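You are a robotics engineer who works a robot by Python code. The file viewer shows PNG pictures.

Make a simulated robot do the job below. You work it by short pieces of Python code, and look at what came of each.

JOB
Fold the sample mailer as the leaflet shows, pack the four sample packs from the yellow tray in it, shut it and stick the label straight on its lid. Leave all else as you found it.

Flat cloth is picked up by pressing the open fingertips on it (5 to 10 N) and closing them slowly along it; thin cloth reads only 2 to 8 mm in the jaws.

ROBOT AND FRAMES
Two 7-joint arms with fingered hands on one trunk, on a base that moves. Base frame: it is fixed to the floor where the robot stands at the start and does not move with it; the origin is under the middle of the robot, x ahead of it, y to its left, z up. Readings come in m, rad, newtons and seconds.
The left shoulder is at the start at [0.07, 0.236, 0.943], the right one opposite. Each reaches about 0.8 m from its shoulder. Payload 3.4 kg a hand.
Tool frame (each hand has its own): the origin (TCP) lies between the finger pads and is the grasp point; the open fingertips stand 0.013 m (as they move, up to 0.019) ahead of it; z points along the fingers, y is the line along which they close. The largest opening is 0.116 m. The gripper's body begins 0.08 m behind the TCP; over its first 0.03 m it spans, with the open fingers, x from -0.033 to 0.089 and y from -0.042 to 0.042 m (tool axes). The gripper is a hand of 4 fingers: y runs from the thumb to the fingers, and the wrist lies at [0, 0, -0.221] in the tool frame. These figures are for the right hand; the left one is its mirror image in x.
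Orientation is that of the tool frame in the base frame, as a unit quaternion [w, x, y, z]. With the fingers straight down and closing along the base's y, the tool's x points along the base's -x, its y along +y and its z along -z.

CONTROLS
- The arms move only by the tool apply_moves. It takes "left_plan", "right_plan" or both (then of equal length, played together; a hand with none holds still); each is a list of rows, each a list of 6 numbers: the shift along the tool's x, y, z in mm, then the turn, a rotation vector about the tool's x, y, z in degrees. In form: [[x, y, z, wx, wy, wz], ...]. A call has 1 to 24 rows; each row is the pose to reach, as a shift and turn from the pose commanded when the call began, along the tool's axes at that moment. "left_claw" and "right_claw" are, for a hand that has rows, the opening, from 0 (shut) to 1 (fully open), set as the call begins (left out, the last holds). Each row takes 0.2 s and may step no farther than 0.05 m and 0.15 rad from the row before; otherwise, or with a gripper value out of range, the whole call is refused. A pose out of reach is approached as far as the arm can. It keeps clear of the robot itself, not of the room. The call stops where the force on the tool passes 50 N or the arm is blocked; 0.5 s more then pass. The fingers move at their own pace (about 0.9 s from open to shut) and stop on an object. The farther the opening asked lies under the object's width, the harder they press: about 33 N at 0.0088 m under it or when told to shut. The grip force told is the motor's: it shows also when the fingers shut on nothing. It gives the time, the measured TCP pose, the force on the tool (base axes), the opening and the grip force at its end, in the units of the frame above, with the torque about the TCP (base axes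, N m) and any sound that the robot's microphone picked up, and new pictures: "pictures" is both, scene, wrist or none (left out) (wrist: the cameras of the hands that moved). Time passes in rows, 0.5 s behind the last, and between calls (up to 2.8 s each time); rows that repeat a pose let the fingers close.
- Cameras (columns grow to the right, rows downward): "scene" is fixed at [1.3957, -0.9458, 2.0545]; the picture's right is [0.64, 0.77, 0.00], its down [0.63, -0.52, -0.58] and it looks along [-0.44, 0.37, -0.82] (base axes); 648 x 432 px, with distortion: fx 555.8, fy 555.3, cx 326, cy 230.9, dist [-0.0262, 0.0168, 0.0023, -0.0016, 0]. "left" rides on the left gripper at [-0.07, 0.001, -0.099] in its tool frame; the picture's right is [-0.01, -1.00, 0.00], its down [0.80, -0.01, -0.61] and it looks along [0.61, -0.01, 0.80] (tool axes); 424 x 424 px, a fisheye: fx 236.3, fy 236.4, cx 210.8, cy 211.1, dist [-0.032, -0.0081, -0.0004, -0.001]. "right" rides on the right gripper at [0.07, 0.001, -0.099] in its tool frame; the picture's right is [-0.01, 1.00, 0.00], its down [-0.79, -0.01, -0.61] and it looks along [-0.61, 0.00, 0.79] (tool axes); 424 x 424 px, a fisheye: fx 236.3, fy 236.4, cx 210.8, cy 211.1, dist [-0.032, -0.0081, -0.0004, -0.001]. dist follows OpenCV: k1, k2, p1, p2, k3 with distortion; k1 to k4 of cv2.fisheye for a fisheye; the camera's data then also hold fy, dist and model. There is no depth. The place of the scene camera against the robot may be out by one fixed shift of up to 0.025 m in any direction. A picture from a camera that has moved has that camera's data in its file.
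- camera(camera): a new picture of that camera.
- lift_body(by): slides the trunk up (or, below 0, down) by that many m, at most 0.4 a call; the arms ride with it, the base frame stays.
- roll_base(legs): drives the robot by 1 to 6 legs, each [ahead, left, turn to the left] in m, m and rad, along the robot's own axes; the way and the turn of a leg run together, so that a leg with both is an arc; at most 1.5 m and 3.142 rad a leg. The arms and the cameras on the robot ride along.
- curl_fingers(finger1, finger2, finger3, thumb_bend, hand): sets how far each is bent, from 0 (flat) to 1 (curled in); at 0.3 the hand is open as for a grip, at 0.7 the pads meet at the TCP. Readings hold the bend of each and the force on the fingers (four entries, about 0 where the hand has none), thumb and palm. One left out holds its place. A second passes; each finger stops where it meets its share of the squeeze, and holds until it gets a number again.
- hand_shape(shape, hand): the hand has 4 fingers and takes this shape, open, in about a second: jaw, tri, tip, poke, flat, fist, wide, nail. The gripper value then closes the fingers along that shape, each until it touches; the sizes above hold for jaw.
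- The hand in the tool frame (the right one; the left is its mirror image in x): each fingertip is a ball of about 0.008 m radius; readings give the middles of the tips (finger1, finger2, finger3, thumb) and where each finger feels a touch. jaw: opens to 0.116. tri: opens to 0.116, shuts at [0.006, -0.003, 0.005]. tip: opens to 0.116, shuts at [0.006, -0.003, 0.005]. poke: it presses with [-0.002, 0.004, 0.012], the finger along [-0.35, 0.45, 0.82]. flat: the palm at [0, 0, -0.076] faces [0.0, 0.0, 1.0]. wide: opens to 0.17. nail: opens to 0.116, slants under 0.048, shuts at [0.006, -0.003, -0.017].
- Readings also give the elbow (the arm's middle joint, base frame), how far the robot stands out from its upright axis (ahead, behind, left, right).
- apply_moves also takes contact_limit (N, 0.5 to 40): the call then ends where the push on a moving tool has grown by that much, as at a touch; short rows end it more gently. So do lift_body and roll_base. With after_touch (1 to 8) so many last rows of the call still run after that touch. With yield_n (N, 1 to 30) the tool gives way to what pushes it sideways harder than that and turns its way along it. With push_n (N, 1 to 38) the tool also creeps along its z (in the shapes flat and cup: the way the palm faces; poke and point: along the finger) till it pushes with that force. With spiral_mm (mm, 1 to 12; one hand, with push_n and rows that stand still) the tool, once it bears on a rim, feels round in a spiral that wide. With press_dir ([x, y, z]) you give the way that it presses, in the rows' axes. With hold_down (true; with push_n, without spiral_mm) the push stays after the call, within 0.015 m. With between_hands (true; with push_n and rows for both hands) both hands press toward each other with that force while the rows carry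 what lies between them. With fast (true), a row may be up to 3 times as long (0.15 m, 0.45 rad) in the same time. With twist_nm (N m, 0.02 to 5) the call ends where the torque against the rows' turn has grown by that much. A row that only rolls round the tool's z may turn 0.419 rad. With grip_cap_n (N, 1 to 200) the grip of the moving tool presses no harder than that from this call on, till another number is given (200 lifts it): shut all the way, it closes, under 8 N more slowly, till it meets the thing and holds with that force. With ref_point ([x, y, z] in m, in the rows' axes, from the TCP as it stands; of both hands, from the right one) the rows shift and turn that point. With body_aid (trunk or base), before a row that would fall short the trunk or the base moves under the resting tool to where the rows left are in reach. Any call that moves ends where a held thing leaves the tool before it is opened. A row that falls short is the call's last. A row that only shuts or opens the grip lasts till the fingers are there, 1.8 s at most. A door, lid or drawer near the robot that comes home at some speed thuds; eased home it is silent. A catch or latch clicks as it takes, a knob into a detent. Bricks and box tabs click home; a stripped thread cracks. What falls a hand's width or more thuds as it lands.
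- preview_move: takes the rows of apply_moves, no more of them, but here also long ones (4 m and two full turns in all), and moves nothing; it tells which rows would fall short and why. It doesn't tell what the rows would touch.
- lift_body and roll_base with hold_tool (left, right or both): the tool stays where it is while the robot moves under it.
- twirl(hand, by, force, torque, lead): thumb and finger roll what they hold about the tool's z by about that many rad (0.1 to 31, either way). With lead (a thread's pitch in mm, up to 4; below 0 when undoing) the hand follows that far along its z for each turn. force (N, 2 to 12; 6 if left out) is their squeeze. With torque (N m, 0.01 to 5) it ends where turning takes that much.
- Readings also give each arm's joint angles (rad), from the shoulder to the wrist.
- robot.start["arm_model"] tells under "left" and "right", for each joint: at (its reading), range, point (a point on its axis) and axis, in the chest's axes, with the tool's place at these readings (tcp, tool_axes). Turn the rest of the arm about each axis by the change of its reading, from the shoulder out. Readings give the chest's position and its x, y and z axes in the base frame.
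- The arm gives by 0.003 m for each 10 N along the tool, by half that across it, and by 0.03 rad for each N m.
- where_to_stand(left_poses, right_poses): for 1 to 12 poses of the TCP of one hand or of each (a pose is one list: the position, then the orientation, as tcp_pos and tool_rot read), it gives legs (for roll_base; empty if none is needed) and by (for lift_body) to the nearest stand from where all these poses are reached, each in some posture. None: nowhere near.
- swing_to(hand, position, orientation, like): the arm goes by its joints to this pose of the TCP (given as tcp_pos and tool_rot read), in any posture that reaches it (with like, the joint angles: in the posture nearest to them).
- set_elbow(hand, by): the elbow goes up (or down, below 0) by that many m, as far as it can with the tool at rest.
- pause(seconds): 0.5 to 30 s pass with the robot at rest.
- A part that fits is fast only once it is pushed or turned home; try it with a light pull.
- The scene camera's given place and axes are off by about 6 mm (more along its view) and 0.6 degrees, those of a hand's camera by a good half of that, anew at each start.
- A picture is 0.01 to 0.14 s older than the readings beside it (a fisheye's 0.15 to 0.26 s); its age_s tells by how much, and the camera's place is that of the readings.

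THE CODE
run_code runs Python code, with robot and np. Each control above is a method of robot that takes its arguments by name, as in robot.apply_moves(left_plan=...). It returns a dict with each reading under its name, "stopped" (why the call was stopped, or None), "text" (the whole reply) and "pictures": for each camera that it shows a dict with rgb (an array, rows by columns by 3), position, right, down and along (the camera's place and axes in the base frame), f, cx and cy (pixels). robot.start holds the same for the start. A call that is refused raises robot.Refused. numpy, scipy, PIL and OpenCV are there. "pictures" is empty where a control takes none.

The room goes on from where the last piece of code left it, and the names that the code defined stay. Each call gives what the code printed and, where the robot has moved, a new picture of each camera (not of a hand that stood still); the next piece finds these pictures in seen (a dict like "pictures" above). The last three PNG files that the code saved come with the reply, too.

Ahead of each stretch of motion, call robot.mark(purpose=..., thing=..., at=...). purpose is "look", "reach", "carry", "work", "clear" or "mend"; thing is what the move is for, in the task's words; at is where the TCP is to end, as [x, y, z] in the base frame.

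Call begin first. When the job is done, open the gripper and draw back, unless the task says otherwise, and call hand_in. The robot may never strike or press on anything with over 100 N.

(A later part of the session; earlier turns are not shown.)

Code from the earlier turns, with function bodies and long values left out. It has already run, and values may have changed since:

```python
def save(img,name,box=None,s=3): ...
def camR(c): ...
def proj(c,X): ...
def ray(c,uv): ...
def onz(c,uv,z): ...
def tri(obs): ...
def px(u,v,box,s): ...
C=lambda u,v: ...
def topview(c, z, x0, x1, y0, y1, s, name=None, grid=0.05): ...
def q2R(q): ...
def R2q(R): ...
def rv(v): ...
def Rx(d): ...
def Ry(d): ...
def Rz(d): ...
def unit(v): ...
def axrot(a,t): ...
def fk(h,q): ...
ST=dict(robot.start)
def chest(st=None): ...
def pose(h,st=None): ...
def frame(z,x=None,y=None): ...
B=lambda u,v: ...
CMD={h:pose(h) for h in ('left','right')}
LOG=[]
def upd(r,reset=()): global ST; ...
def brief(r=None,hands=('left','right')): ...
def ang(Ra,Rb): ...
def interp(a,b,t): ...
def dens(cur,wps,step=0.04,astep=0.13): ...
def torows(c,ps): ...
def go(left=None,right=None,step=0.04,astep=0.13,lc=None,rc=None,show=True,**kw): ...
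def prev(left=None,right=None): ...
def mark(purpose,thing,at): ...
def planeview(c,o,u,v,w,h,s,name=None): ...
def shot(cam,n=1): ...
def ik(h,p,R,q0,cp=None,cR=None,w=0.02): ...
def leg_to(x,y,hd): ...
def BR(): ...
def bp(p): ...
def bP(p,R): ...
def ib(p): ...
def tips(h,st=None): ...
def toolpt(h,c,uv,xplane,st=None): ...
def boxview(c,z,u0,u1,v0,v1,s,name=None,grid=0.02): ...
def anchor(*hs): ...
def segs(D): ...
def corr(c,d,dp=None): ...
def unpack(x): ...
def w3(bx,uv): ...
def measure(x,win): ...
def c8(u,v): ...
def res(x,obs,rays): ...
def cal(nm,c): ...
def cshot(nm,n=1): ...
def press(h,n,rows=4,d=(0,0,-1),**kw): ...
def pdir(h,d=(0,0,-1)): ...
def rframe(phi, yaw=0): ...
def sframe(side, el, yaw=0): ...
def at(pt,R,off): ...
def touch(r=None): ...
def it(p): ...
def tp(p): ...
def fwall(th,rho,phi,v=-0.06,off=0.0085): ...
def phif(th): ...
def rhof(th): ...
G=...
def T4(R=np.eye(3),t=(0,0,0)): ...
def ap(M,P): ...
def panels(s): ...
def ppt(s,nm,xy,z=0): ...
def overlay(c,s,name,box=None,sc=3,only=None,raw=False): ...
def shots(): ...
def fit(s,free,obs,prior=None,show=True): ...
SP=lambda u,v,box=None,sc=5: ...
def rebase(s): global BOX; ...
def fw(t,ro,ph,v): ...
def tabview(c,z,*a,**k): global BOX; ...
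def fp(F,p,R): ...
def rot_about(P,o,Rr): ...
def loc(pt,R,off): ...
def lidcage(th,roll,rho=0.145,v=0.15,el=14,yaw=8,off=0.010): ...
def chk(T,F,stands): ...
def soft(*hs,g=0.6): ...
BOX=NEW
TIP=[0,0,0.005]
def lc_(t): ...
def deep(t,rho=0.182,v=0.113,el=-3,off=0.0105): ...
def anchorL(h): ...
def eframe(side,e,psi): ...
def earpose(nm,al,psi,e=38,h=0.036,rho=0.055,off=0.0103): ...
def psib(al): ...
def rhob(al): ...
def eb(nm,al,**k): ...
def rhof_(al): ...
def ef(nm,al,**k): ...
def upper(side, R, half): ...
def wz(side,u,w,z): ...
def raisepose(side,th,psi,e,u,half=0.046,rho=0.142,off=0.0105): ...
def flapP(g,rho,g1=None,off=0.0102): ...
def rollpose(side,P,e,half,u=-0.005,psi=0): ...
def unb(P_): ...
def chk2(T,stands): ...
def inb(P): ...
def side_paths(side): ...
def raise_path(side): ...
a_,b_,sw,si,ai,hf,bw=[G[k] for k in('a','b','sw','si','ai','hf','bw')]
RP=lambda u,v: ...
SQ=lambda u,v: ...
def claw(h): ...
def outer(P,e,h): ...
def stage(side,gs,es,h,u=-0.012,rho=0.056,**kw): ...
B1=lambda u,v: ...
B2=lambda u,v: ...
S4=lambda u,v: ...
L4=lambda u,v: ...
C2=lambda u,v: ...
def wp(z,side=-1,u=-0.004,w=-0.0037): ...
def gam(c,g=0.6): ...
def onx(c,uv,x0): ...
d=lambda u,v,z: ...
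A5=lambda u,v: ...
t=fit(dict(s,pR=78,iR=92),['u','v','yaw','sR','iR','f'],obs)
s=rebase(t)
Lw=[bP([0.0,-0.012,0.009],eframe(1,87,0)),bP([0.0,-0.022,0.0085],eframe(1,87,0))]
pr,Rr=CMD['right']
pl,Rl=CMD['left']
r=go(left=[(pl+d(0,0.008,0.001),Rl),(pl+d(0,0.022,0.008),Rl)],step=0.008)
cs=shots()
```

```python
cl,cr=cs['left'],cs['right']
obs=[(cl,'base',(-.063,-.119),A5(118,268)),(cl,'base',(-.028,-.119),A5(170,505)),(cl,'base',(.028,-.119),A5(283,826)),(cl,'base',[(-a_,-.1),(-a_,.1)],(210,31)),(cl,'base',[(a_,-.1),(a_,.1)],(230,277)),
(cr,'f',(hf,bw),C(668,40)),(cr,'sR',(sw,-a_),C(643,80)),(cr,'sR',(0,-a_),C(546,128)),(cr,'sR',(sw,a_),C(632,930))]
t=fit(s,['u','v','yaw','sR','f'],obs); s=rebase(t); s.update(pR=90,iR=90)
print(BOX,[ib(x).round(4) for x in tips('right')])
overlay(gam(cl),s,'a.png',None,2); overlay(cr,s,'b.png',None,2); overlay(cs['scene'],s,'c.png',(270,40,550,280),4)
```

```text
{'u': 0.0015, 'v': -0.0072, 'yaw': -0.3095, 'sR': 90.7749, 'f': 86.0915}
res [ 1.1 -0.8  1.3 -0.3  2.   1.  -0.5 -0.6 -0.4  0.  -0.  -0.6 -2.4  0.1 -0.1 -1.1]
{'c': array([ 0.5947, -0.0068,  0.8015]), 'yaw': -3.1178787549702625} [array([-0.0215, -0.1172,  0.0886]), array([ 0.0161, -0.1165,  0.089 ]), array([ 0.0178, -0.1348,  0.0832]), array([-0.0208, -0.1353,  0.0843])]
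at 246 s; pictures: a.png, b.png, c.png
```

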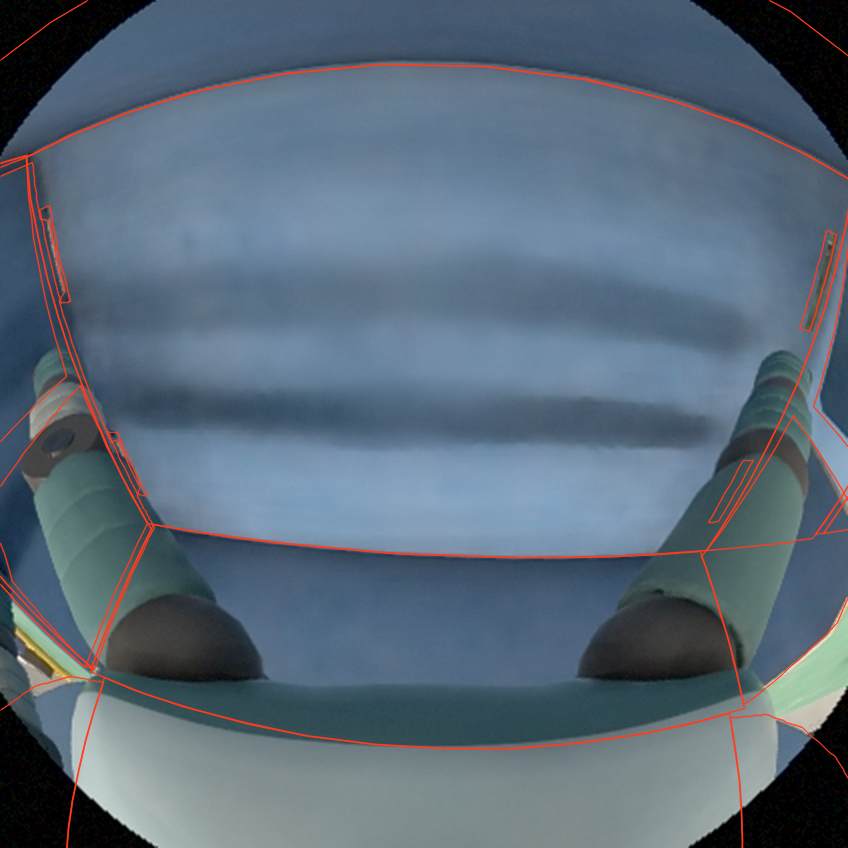

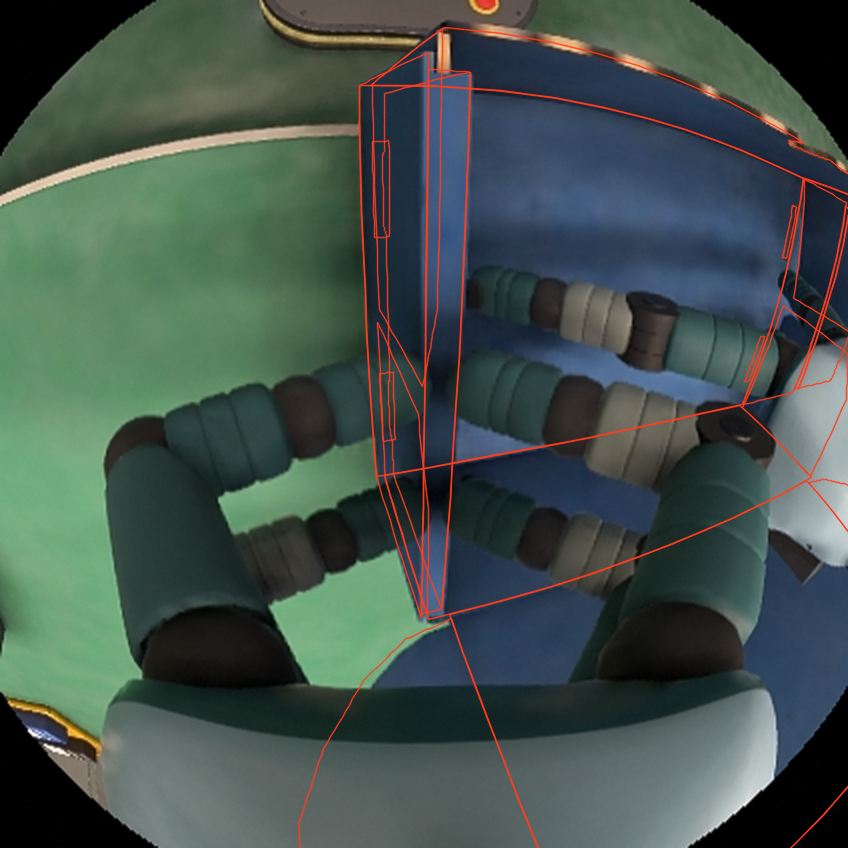

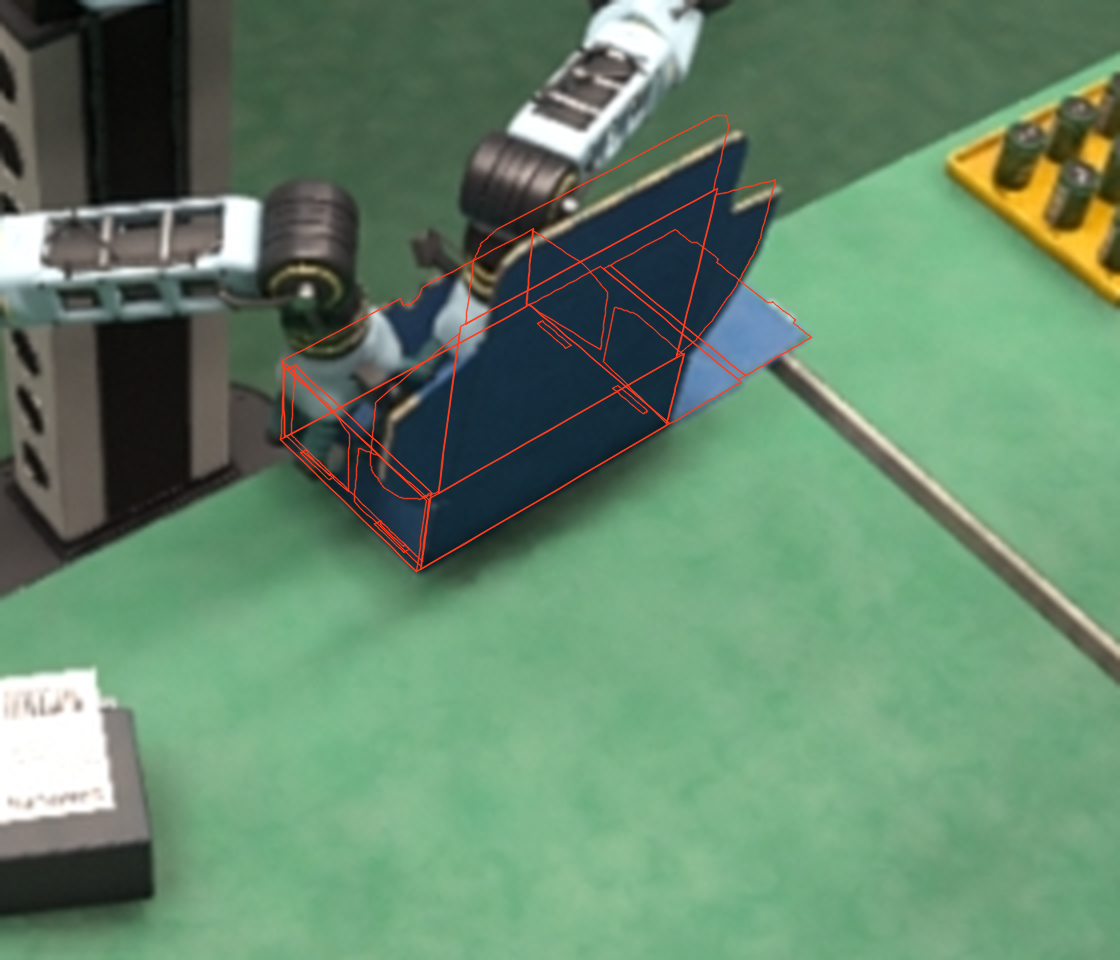

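```python
soft('right'); pr,Rr=CMD['right']
mark('work','right inner flap (seat the tabs)',pr+d(0,-0.005,-0.004))
r=go(right=[(pr+d(0,-0.0055,0.002),Rr),(pr+d(0,-0.006,-0.014),Rr)],step=[0.006,0.003],contact_limit=25); touch(r); print([ib(x).round(4) for x in tips('right')])
cs=shots(); overlay(cs['right'],s,'b.png',None,2); overlay(gam(cshot('left',4)),s,'a.png',(0,50,140,300),5,raw=True)
```

```text
t=248.2 stopped=stopped in row 7 (right hand): the force on the tool changed by as much as was asked; the commanded pose now lies on the row's line, as far along as the tool got
  right [ 0.5863 -0.1346  0.8726] z [ 0.015  0.263 -0.965] x [-0.999  0.041 -0.005] F [-0.6, 0.0, 10.3] w 0.0014 g 0.0 ff [9.3, 0.5, 0.0, 0.0, 0.0, 0.1] err [0. 0. 0.]
  > right joints allow a turn about the tool's z of: [4.014, -2.269]
  > heard: click, click
  > stopped in row 7 (right hand): the force on the tool changed by as much as was asked; the commanded pose now lies on the row's line, as far along as the tool got
['right_touch: [[0.02, 0.0056, -0.0096], [-0.02, 0.006, -0.0089], -, -]']
[array([-0.0209, -0.1234,  0.0881]), array([ 0.0174, -0.1201,  0.0872]), array([ 0.0172, -0.1425,  0.0858]), array([-0.0204, -0.1429,  0.0857])]
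at 248 s; pictures: scene, right, b.png, a.png
```

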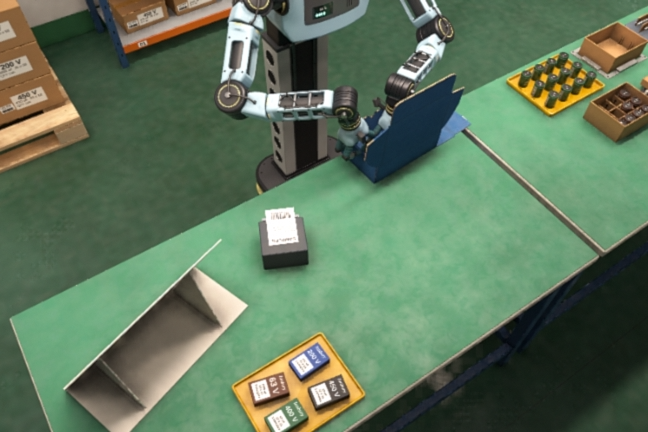

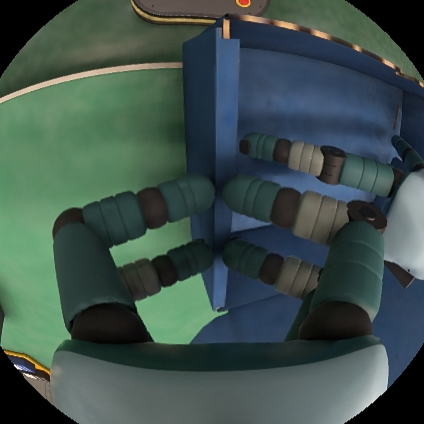

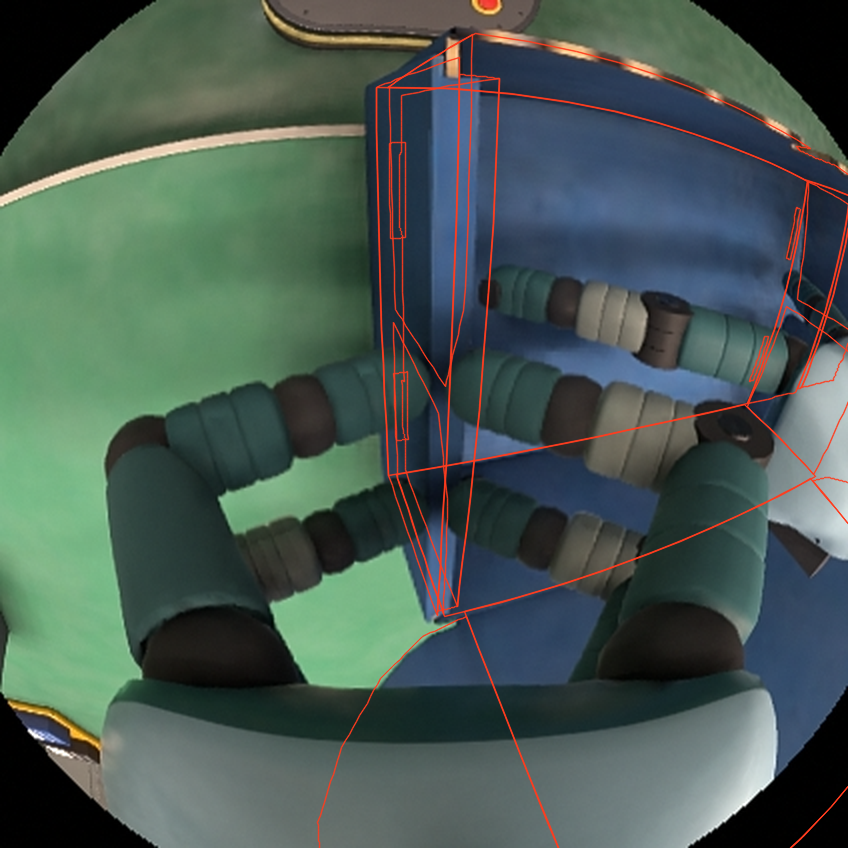

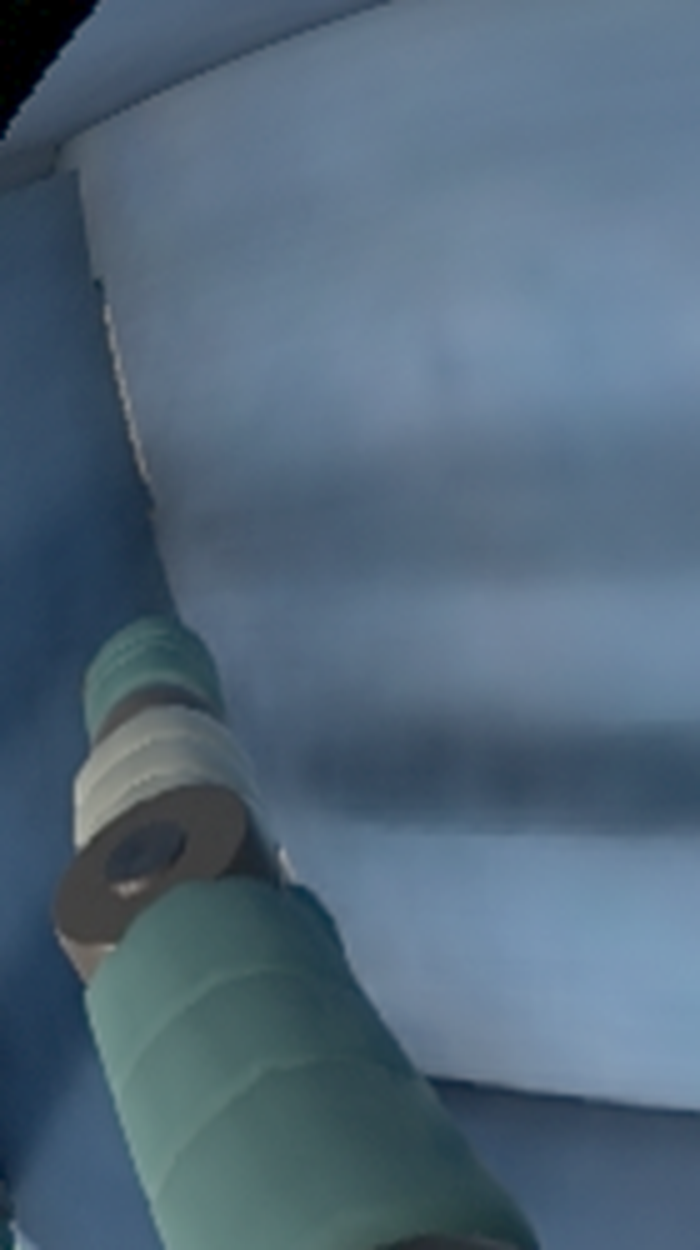

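```python
cl,cr=cs['left'],cs['right']
obs=[(cl,'base',(-.063,-.119),A5(103,278)),(cl,'base',(-.028,-.119),A5(157,517)),
(cr,'f',(hf,bw),C2(453,34)),(cr,'sR',(sw,-a_),C2(437,56)),(cr,'sR',(0,-a_),C2(368,88)),(cr,'sR',(sw,a_),C2(430,620))]
t=fit(dict(s,b=86),['u','v','yaw'],obs)
overlay(gam(cl),t,'a.png',None,2); overlay(cs['scene'],t,'c.png',(270,40,550,280),4)
s=rebase(t); print(BOX, it(BOX['c']))
for v in(0.25,0.30,0.33,0.36): print(v,ib(tp([-0.193,v,0])).round(4))
```

```text
{'u': -0.0002, 'v': -0.0035, 'yaw': 0.328}
res [ 1.4 -0.6  1.5 -1.3 -0.1 -0.4  0.1  1.4 -2.   0.5 -0.6 -1. ]
{'c': array([ 0.5944, -0.0102,  0.8015]), 'yaw': -2.78989084385394} [-0.1349  0.0529  0.    ]
0.25 [-0.0481  0.1998  0.    ]
0.3 [-0.0456  0.2497  0.    ]
0.33 [-0.0441  0.2797  0.    ]
0.36 [-0.0425  0.3097  0.    ]
at 248 s; pictures: a.png, c.png
```

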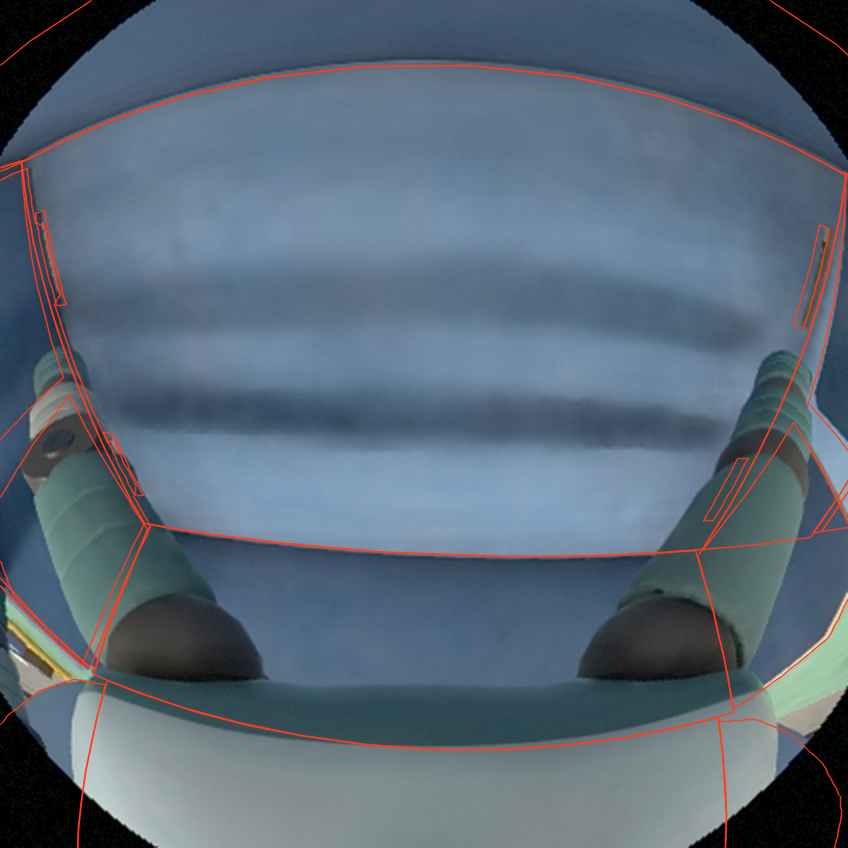

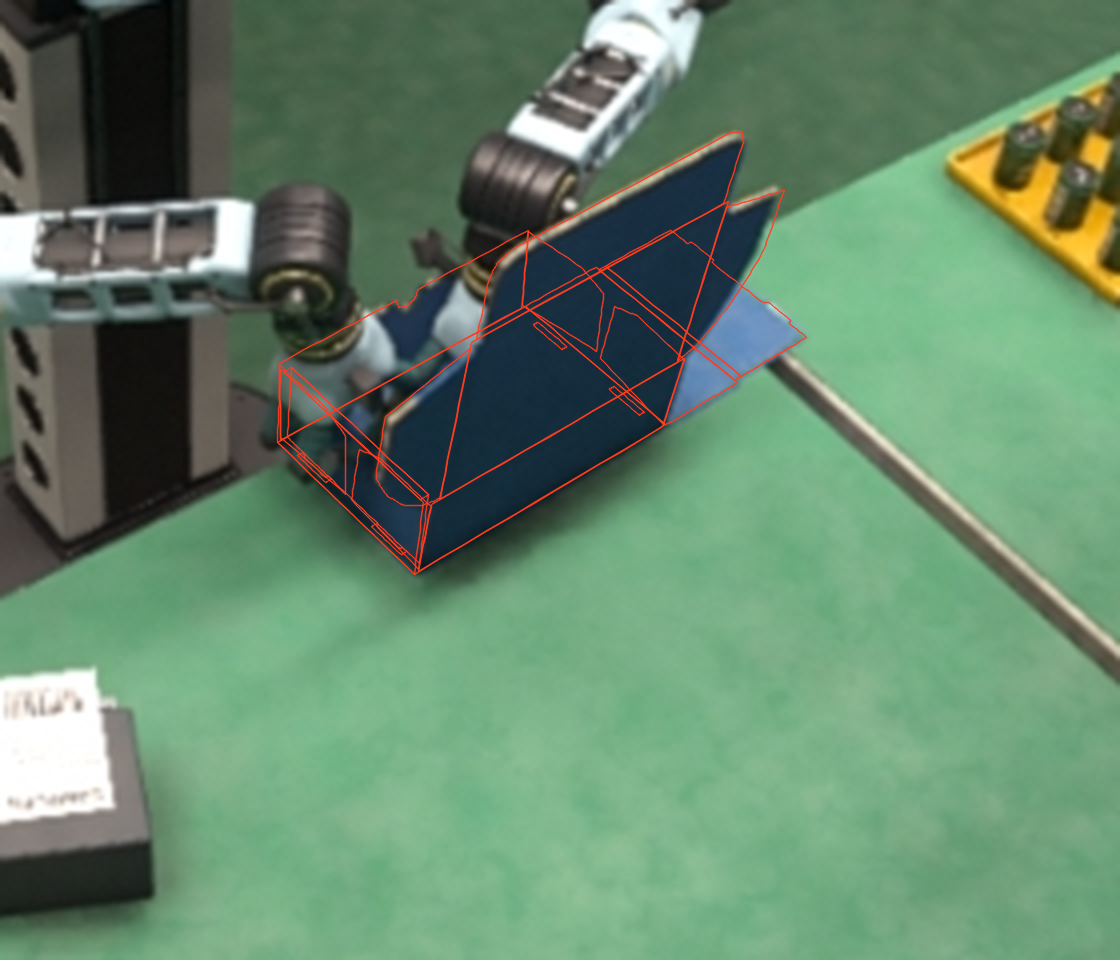

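```python
anchorL('right'); soft('left'); HH=0.040
Rh=eframe(-1,70,0)
L1=[bP([0,0.02,0.05],eframe(1,85,0)),bP([-0.008,0.065,0.115],eframe(1,75,0)),bP([-0.045,0.145,0.135],eframe(1,58,10))]
pr,Rr=CMD['right']
R1=[(pr+d(0,-0.002,0.022),Rr),bP([0.0,-0.125,0.115],eframe(-1,73,0)),bP([0.004,-0.085,0.125],eframe(-1,72,0))]
mark('clear','right inner flap',R1[-1][0])
r=go(left=L1,right=R1,lc=0.064/0.17,step=[0.03,0.04,0.045])
r=upd(robot.hand_shape(shape='jaw',hand='right')); LOG.append(r)
st=raisepose(1,-4.5,28,0,-0.066,half=HH)
L2=[bP([-0.10,0.215,0.11],eframe(1,38,22)),bP([-0.125,0.245,0.06],eframe(1,20,28)),bP(st[0]+[-0.048,0,0.06],eframe(1,9,28)),bP(st[0]+[-0.042,0,0.008],st[1]),bP(st[0]+[-0.032,0,0.001],st[1])]
R2=[bP(*loc([0.006,-0.06,0.115],Rh,TIP)),bP(*loc([0.01,-0.04,0.09],Rh,TIP)),bP(*loc([0.012,-0.035,0.06],Rh,TIP)),bP(*loc([0.012,-0.035,0.03],Rh,TIP)),bP(*loc([0.012,-0.035,0.015],Rh,TIP))]
prev(L2,R2)
mark('reach','left side wall (right hand holds the base)',L2[-1][0])
r=go(left=L2,right=R2,rc=0.02,step=[0.045,0.04,0.04,0.03,0.015])
print(ST['left_fingertips'],[ib(x).round(4) for x in tips('left')])
if not r['stopped']:
    mark('work','mailer (hold the base down)',bp([0.012,-0.035,0.012]))
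    r=go(right=[bP(*loc([0.012,-0.035,0.004],Rh,TIP))],step=0.004,contact_limit=15)
    r=press('right',25,hold_down=True)
cs=shots(); overlay(cs['right'],s,'b.png',None,3); overlay(cs['left'],s,'a.png',None,3)
```

```text
t=251.0 stopped=None
  left [0.5569 0.137  0.9346] z [ 0.061 -0.523 -0.85 ] x [0.993 0.116 0.   ] F [-0.5, 0.0, -0.4] w 0.0632 g 0.1 ff [0.0, 0.1, 0.0, 0.1, 0.0, 0.0] err [ 0.4  0.2 -1.9]
  right [ 0.5913 -0.0935  0.9258] z [ 0.019  0.302 -0.953] x [-0.999  0.047 -0.005] F [0.2, 0.5, 0.4] w 0.0033 g 0.1 ff [0.1, 0.0, 0.1, 0.0, 0.1, 0.1] err [-2.9  1.8 -0.7]
  > left joints allow a turn about the tool's z of: [2.443, -3.491]
  > right joints allow a turn about the tool's z of: [3.84, -2.269]
every row is in reach
left fingertips at the last pose, as now bent (base frame): [[0.476, 0.248, 0.783], [0.51, 0.264, 0.783], [0.51, 0.264, 0.703], [0.477, 0.248, 0.703]]
right fingertips at the last pose, as now bent (base frame): [[0.587, 0.017, 0.835], [0.625, 0.015, 0.836], [0.62, -0.105, 0.792], [0.582, -0.105, 0.792]]
t=256.1 stopped=None
  left [0.4906 0.2607 0.7428] z [ 0.421 -0.907  0.004] x [ 0.907  0.421 -0.002] F [-0.5, -0.1, 0.3] w 0.0631 g 0.0 ff [0.1, 0.0, 0.1, 0.0, 0.0, 0.0] err [ 0.3  0.7 -0.1]
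  right [ 0.6025 -0.0482  0.8194] z [ 0.026  0.335 -0.942] x [-0.999  0.05  -0.01 ] F [1.2, -2.0, 3.9] w 0.0118 g 0.0 ff [0.1, 0.0, 4.7, 0.0, 0.0, 0.0] err [-2.1 -0.7 -1.8]
  > left joints allow a turn about the tool's z of: [0.873, -5.411]
  > right joints allow a turn about the tool's z of: [4.189, -2.269]
[[-0.018, 0.0403, 0.0052], [0.0186, 0.0397, 0.0054], [0.019, -0.039, 0.0039], [-0.0182, -0.0405, 0.0057]] [array([-0.1303,  0.2527, -0.0183]), array([-0.0978,  0.2696, -0.019 ]), array([-0.0982,  0.2707, -0.0977]), array([-0.1303,  0.2518, -0.0991])]
t=257.4 stopped=None
  right [ 0.6035 -0.048   0.8144] z [ 0.024  0.34  -0.94 ] x [-0.999  0.052 -0.007] F [0.8, -3.1, 13.8] w 0.0039 g 10.7 ff [0.0, 0.1, 12.1, 0.0, 0.0, 0.1] err [-1.1 -0.5  4.2]
  > right joints allow a turn about the tool's z of: [4.189, -2.269]
t=258.6 stopped=None
  right [ 0.6022 -0.0477  0.8122] z [ 0.022  0.342 -0.939] x [-0.999  0.048 -0.006] F [0.4, -6.4, 23.8] w 0.0038 g 6.8 ff [0.0, 0.0, 0.0, 0.0, 21.9, 0.0] err [0. 0. 0.]
  > right joints allow a turn about the tool's z of: [4.189, -2.269]
at 259 s; pictures: scene, right, left, b.png, a.png
```

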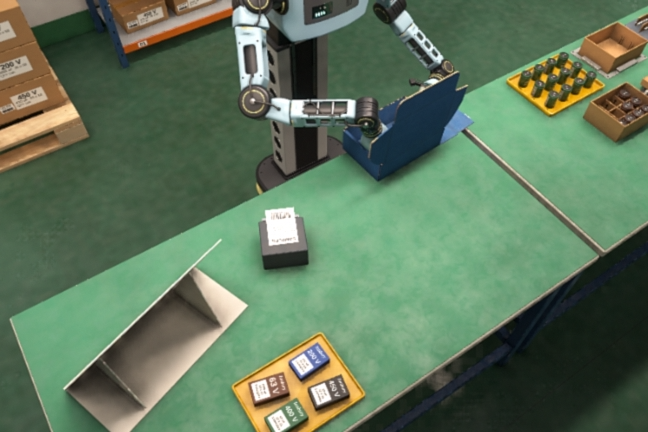

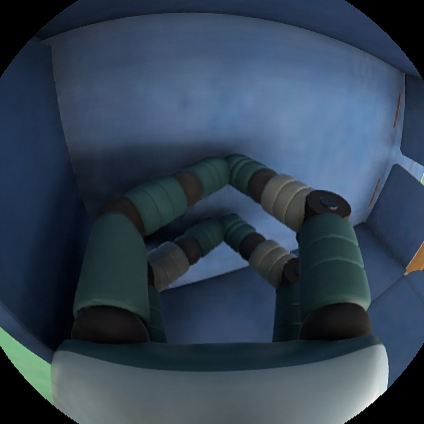

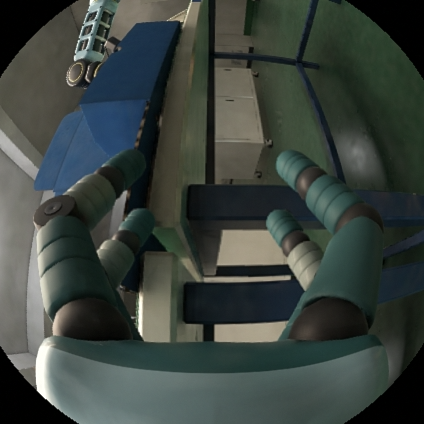

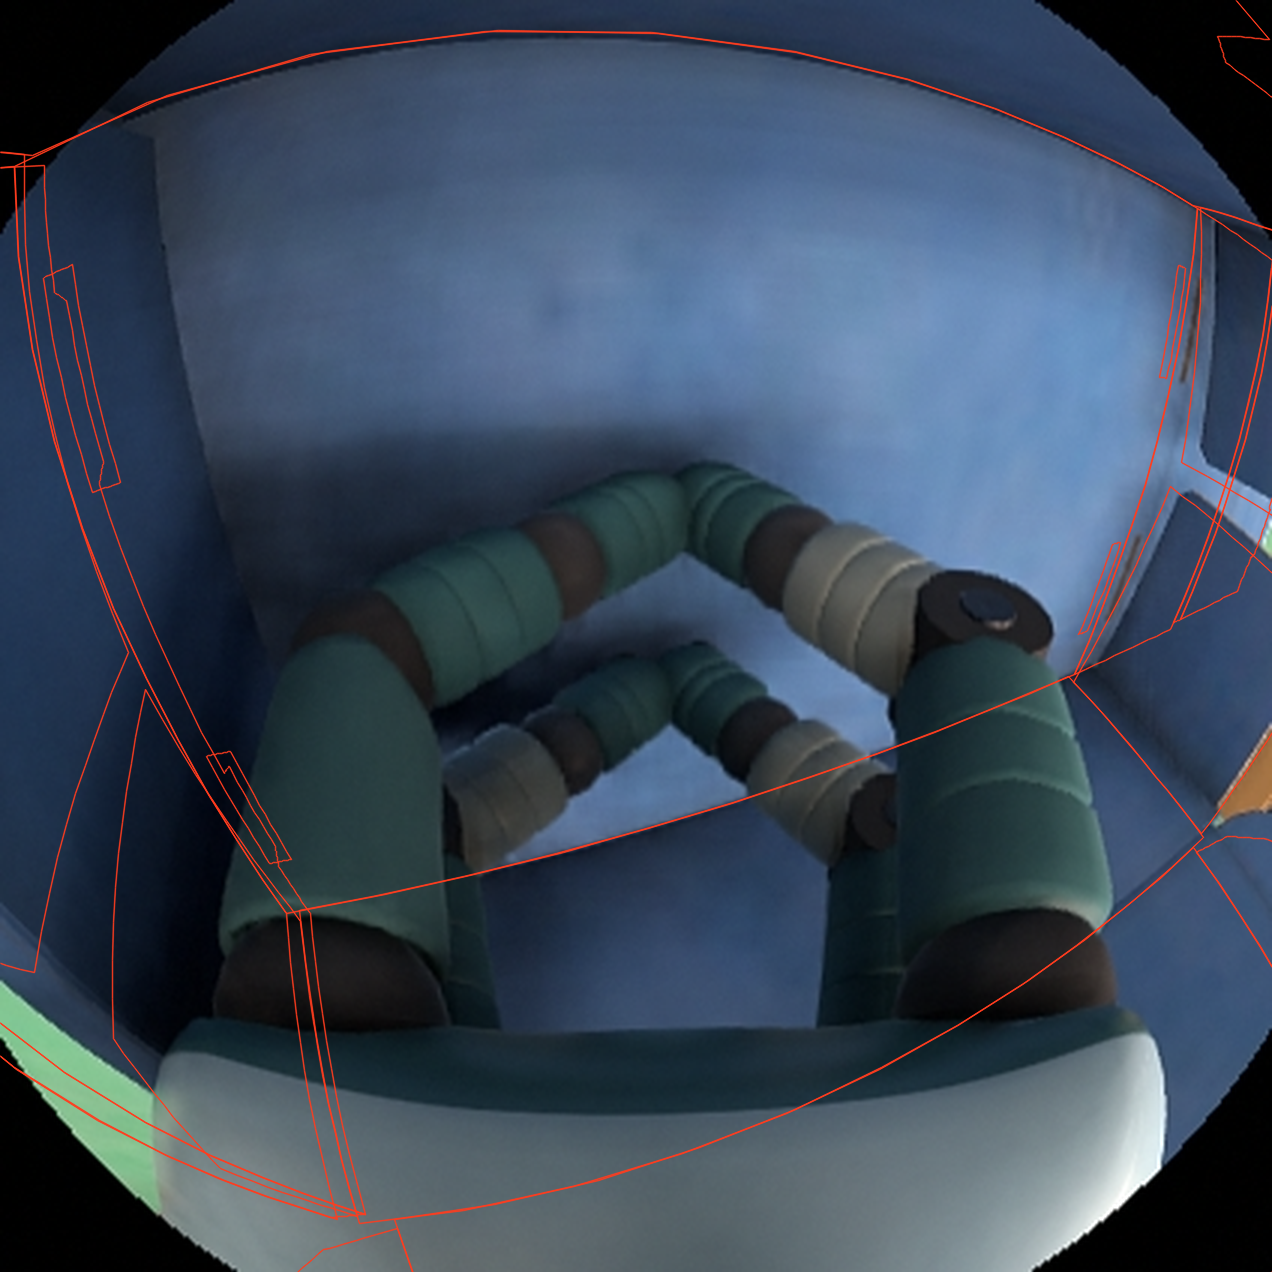

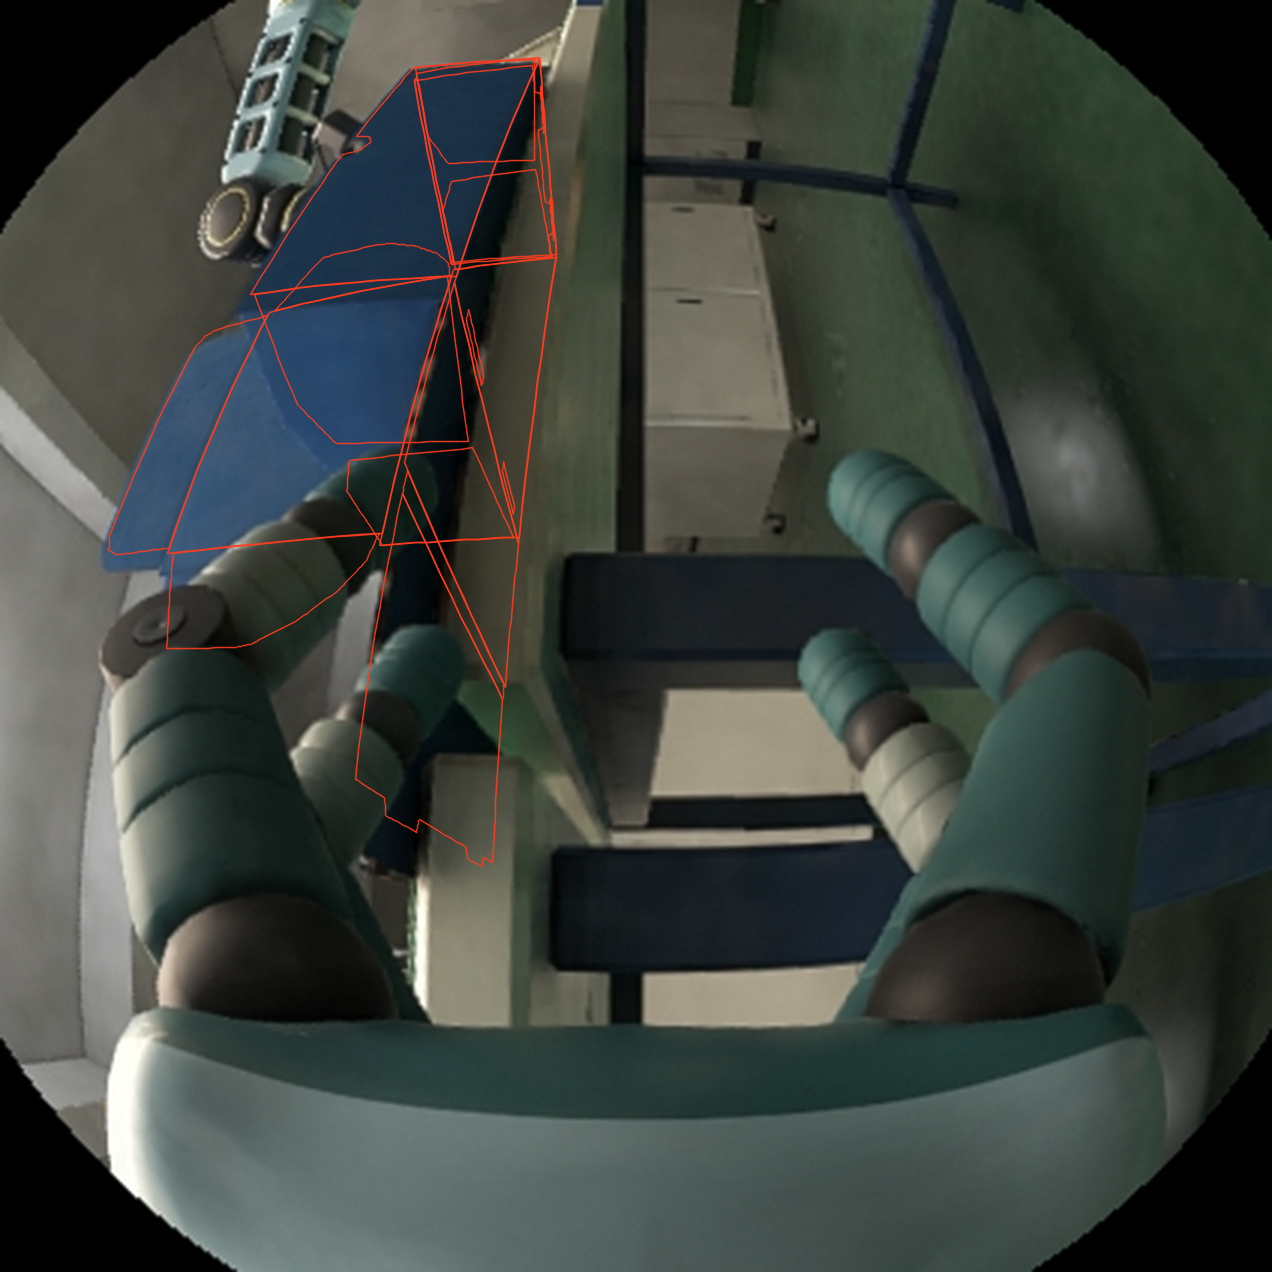

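```python
cl,cr=cs['left'],cs['right']
obs=[(cr,'base',(-.063,.1245),C(1200,285)),(cr,'base',(-.028,.1245),C(1186,382)),(cr,'base',(.028,.1245),C(1139,538)),(cr,'base',(a_,bw),C(1096,676)),(cr,'base',[(-a_+.0015,-.1),(-a_+.0015,.1)],C(560,38)),(cr,'base',[(a_-.0015,-.1),(a_-.0015,.1)],C(650,827)),(cr,'base',(-0.080,-0.1196),C(155,140)),(cr,'b',(G['hb'],bw),C(1216,823)),
(cl,'f',(hf,-bw),C(238,315)),(cl,'f',(0,-bw),C(443,298)),(cl,'iL',(si,ai),C(362,862)),(cl,'f',(hf,bw),C(412,68))]
t=fit(s,['u','v','yaw'],obs); s=rebase(t)
overlay(cr,s,'b.png',None,2); overlay(cl,s,'a.png',None,2); overlay(cs['scene'],s,'c.png',(270,40,550,280),4)
print([ib(x).round(4) for x in tips('right')],ST['right_fingertips'])
for v in(0.30,0.33,0.36): print(v,ib(tp([-0.193,v,0])).round(4))
print(ib(onz(cl,C(432,758),0.8015)))
```

```text
{'u': 0.001, 'v': 0.0149, 'yaw': -0.2654}
res [ 1.3 -1.2 -0.3  1.   0.4  0.8 -2.4 -2.1 -1.4  0.4 -0.6 -5.5  1.  -0.1 -0.4  3.2  1.7  2.8 -3.4 -4.5 -1.8  2.4]
[array([-0.0102, -0.042 ,  0.0094]), array([ 0.0276, -0.044 ,  0.0089]), array([ 0.0283, -0.0547,  0.0099]), array([-0.0106, -0.0533,  0.009 ])] [[0.0191, 0.009, 0.0046], [-0.0187, 0.0067, 0.0045], [-0.0194, -0.003, -0.0001], [0.0195, -0.0017, 0.0011]]
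0.3 [-0.0477  0.2346  0.    ]
0.33 [-0.0463  0.2646  0.    ]
0.36 [-0.0449  0.2945  0.    ]
[-0.0308  0.2559  0.    ]
at 259 s; pictures: b.png, a.png, c.png
```

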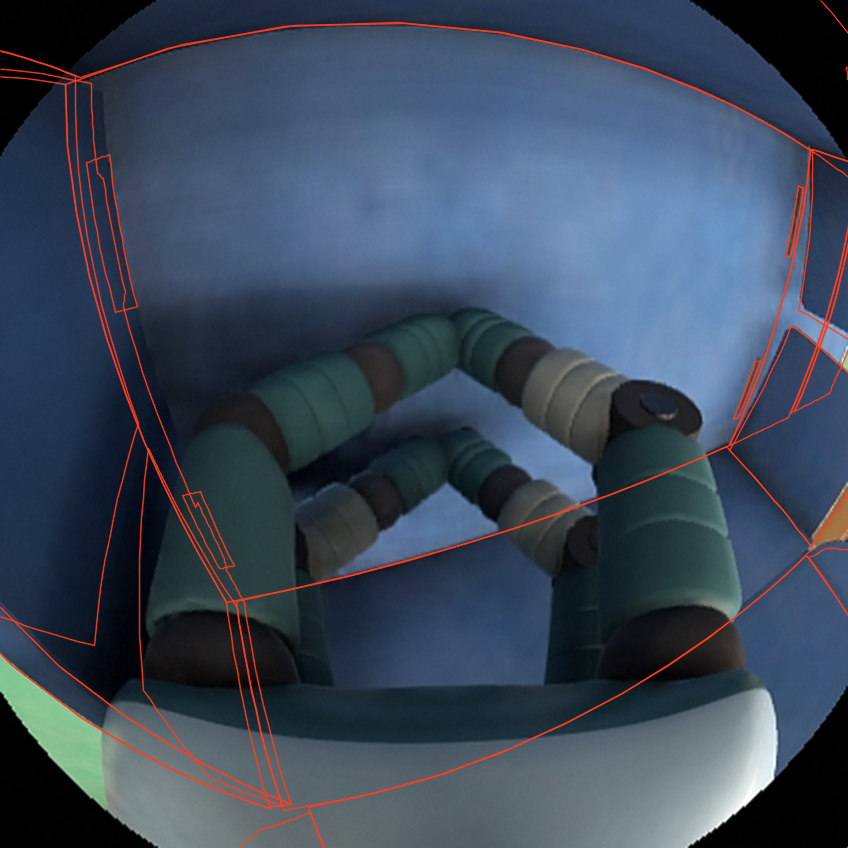

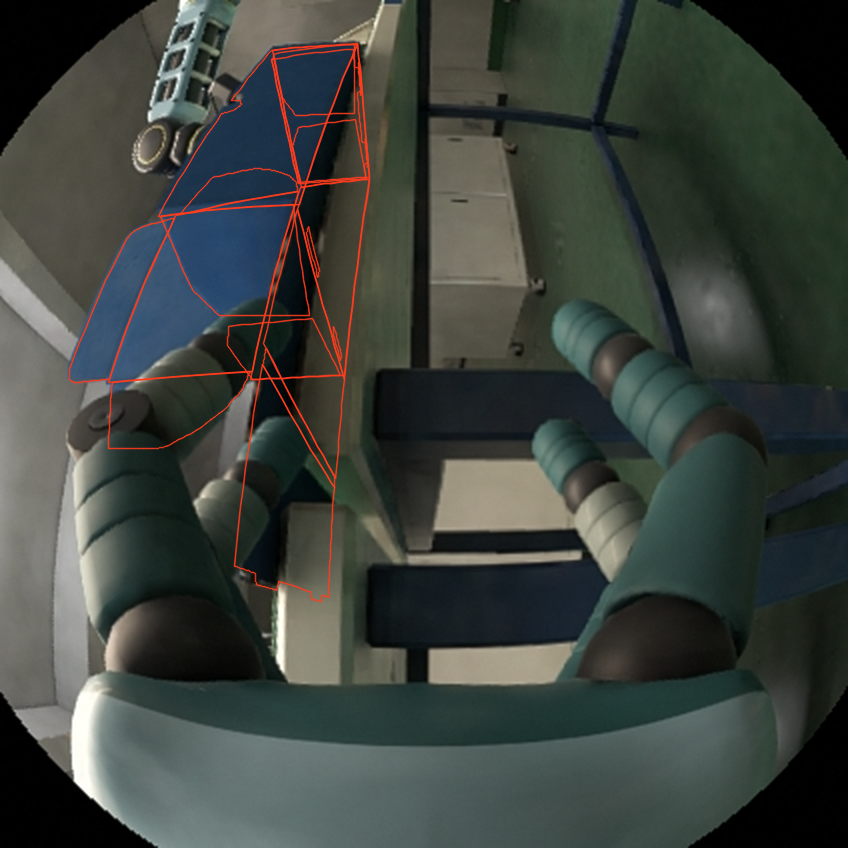

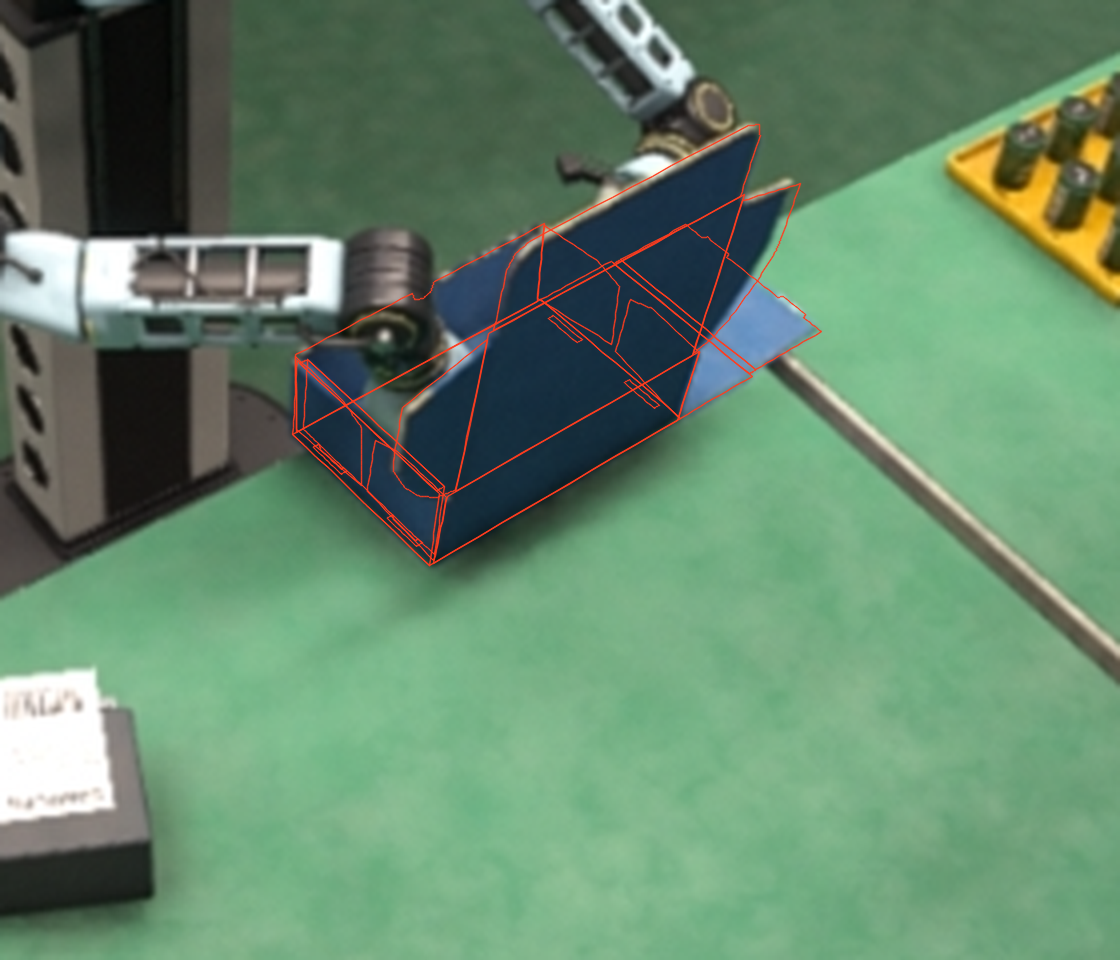

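```python
soft('left')
st=raisepose(1,-5.5,28,0,-0.066,half=HH)
A=[bP(st[0]+[-0.022,0,0],st[1]),bP(*st)]
ths=[-1,3,8,14,21,29,37,45,53,61,69,77,84,90]
Bq=[bP(*raisepose(1,t_,np.interp(t_,[42,78],[28,-1]),np.interp(t_,[5,25,90],[0,4,8]),np.interp(t_,[77,90],[-0.066,-0.048]),half=HH)) for t_ in ths]
GE=[(4,11,-0.052),(12,16,-0.038),(22,22,-0.026),(33,30,-0.017),(45,38,-0.011),(55,46,-0.008),(65,54,-0.008),(75,61,-0.008),(84,66,-0.008),(92,69,-0.008),(101,71,-0.008),(110,73,-0.008)]
Cq=[bP(*rollpose(1,flapP(g,0.056),e,HH,u=u)) for g,e,u in GE]
print([outer(flapP(g,0.056),e,HH).round(3).tolist() for g,e,u in GE])
prev(left=Bq[::2]+Cq)
mark('reach','left side wall',A[-1][0])
r=go(left=A,step=[0.02,0.012]); touch(r)
if not r['stopped'] and max(ST['left_finger forces'])<3:
    mark('work','left side wall',Bq[-1][0])
    r=go(left=Bq,astep=0.145); touch(r); print(ST['right_contact_force'])
    s.update(sL=84,pL=11)
cs=shots(); overlay(cs['right'],s,'b.png',None,2); overlay(cs['left'],s,'a.png',None,3)
```

```text
[[0.021, 0.067], [0.019, 0.068], [0.016, 0.07], [0.014, 0.071], [0.012, 0.07], [0.011, 0.07], [0.011, 0.07], [0.011, 0.069], [0.011, 0.065], [0.011, 0.061], [0.011, 0.054], [0.013, 0.048]]
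every row is in reach
left fingertips at the last pose, as now bent (base frame): [[0.573, 0.071, 0.873], [0.611, 0.069, 0.873], [0.616, 0.146, 0.85], [0.579, 0.147, 0.85]]
t=260.7 stopped=None
  left [0.5267 0.2725 0.7397] z [ 0.422 -0.906  0.001] x [ 0.906  0.422 -0.   ] F [-0.4, -0.2, -0.3] w 0.0631 g 0.1 ff [0.0, 0.0, 0.0, 0.0, 0.0, 0.0] err [ 1.5 -0.7  0.3]
  > left joints allow a turn about the tool's z of: [0.698, -5.411]
['right_touch: [-, -, -, [0.0194, 0.0017, 0.0073]]']
t=263.9 stopped=None
  left [0.5386 0.1573 0.9068] z [-0.077 -0.988 -0.136] x [ 0.997 -0.078 -0.001] F [0.0, 1.0, 0.0] w 0.064 g 0.0 ff [0.1, 0.8, 0.1, 0.0, 0.1, 0.0] err [ 1.2 -0.6  0.2]
  > left joints allow a turn about the tool's z of: [1.396, -5.061]
['left_touch: [-, [0.0227, 0.0454, 0.0127], -, -]']
[-2.2, -7.1, 25.6]
at 264 s; pictures: scene, left, b.png, a.png
```

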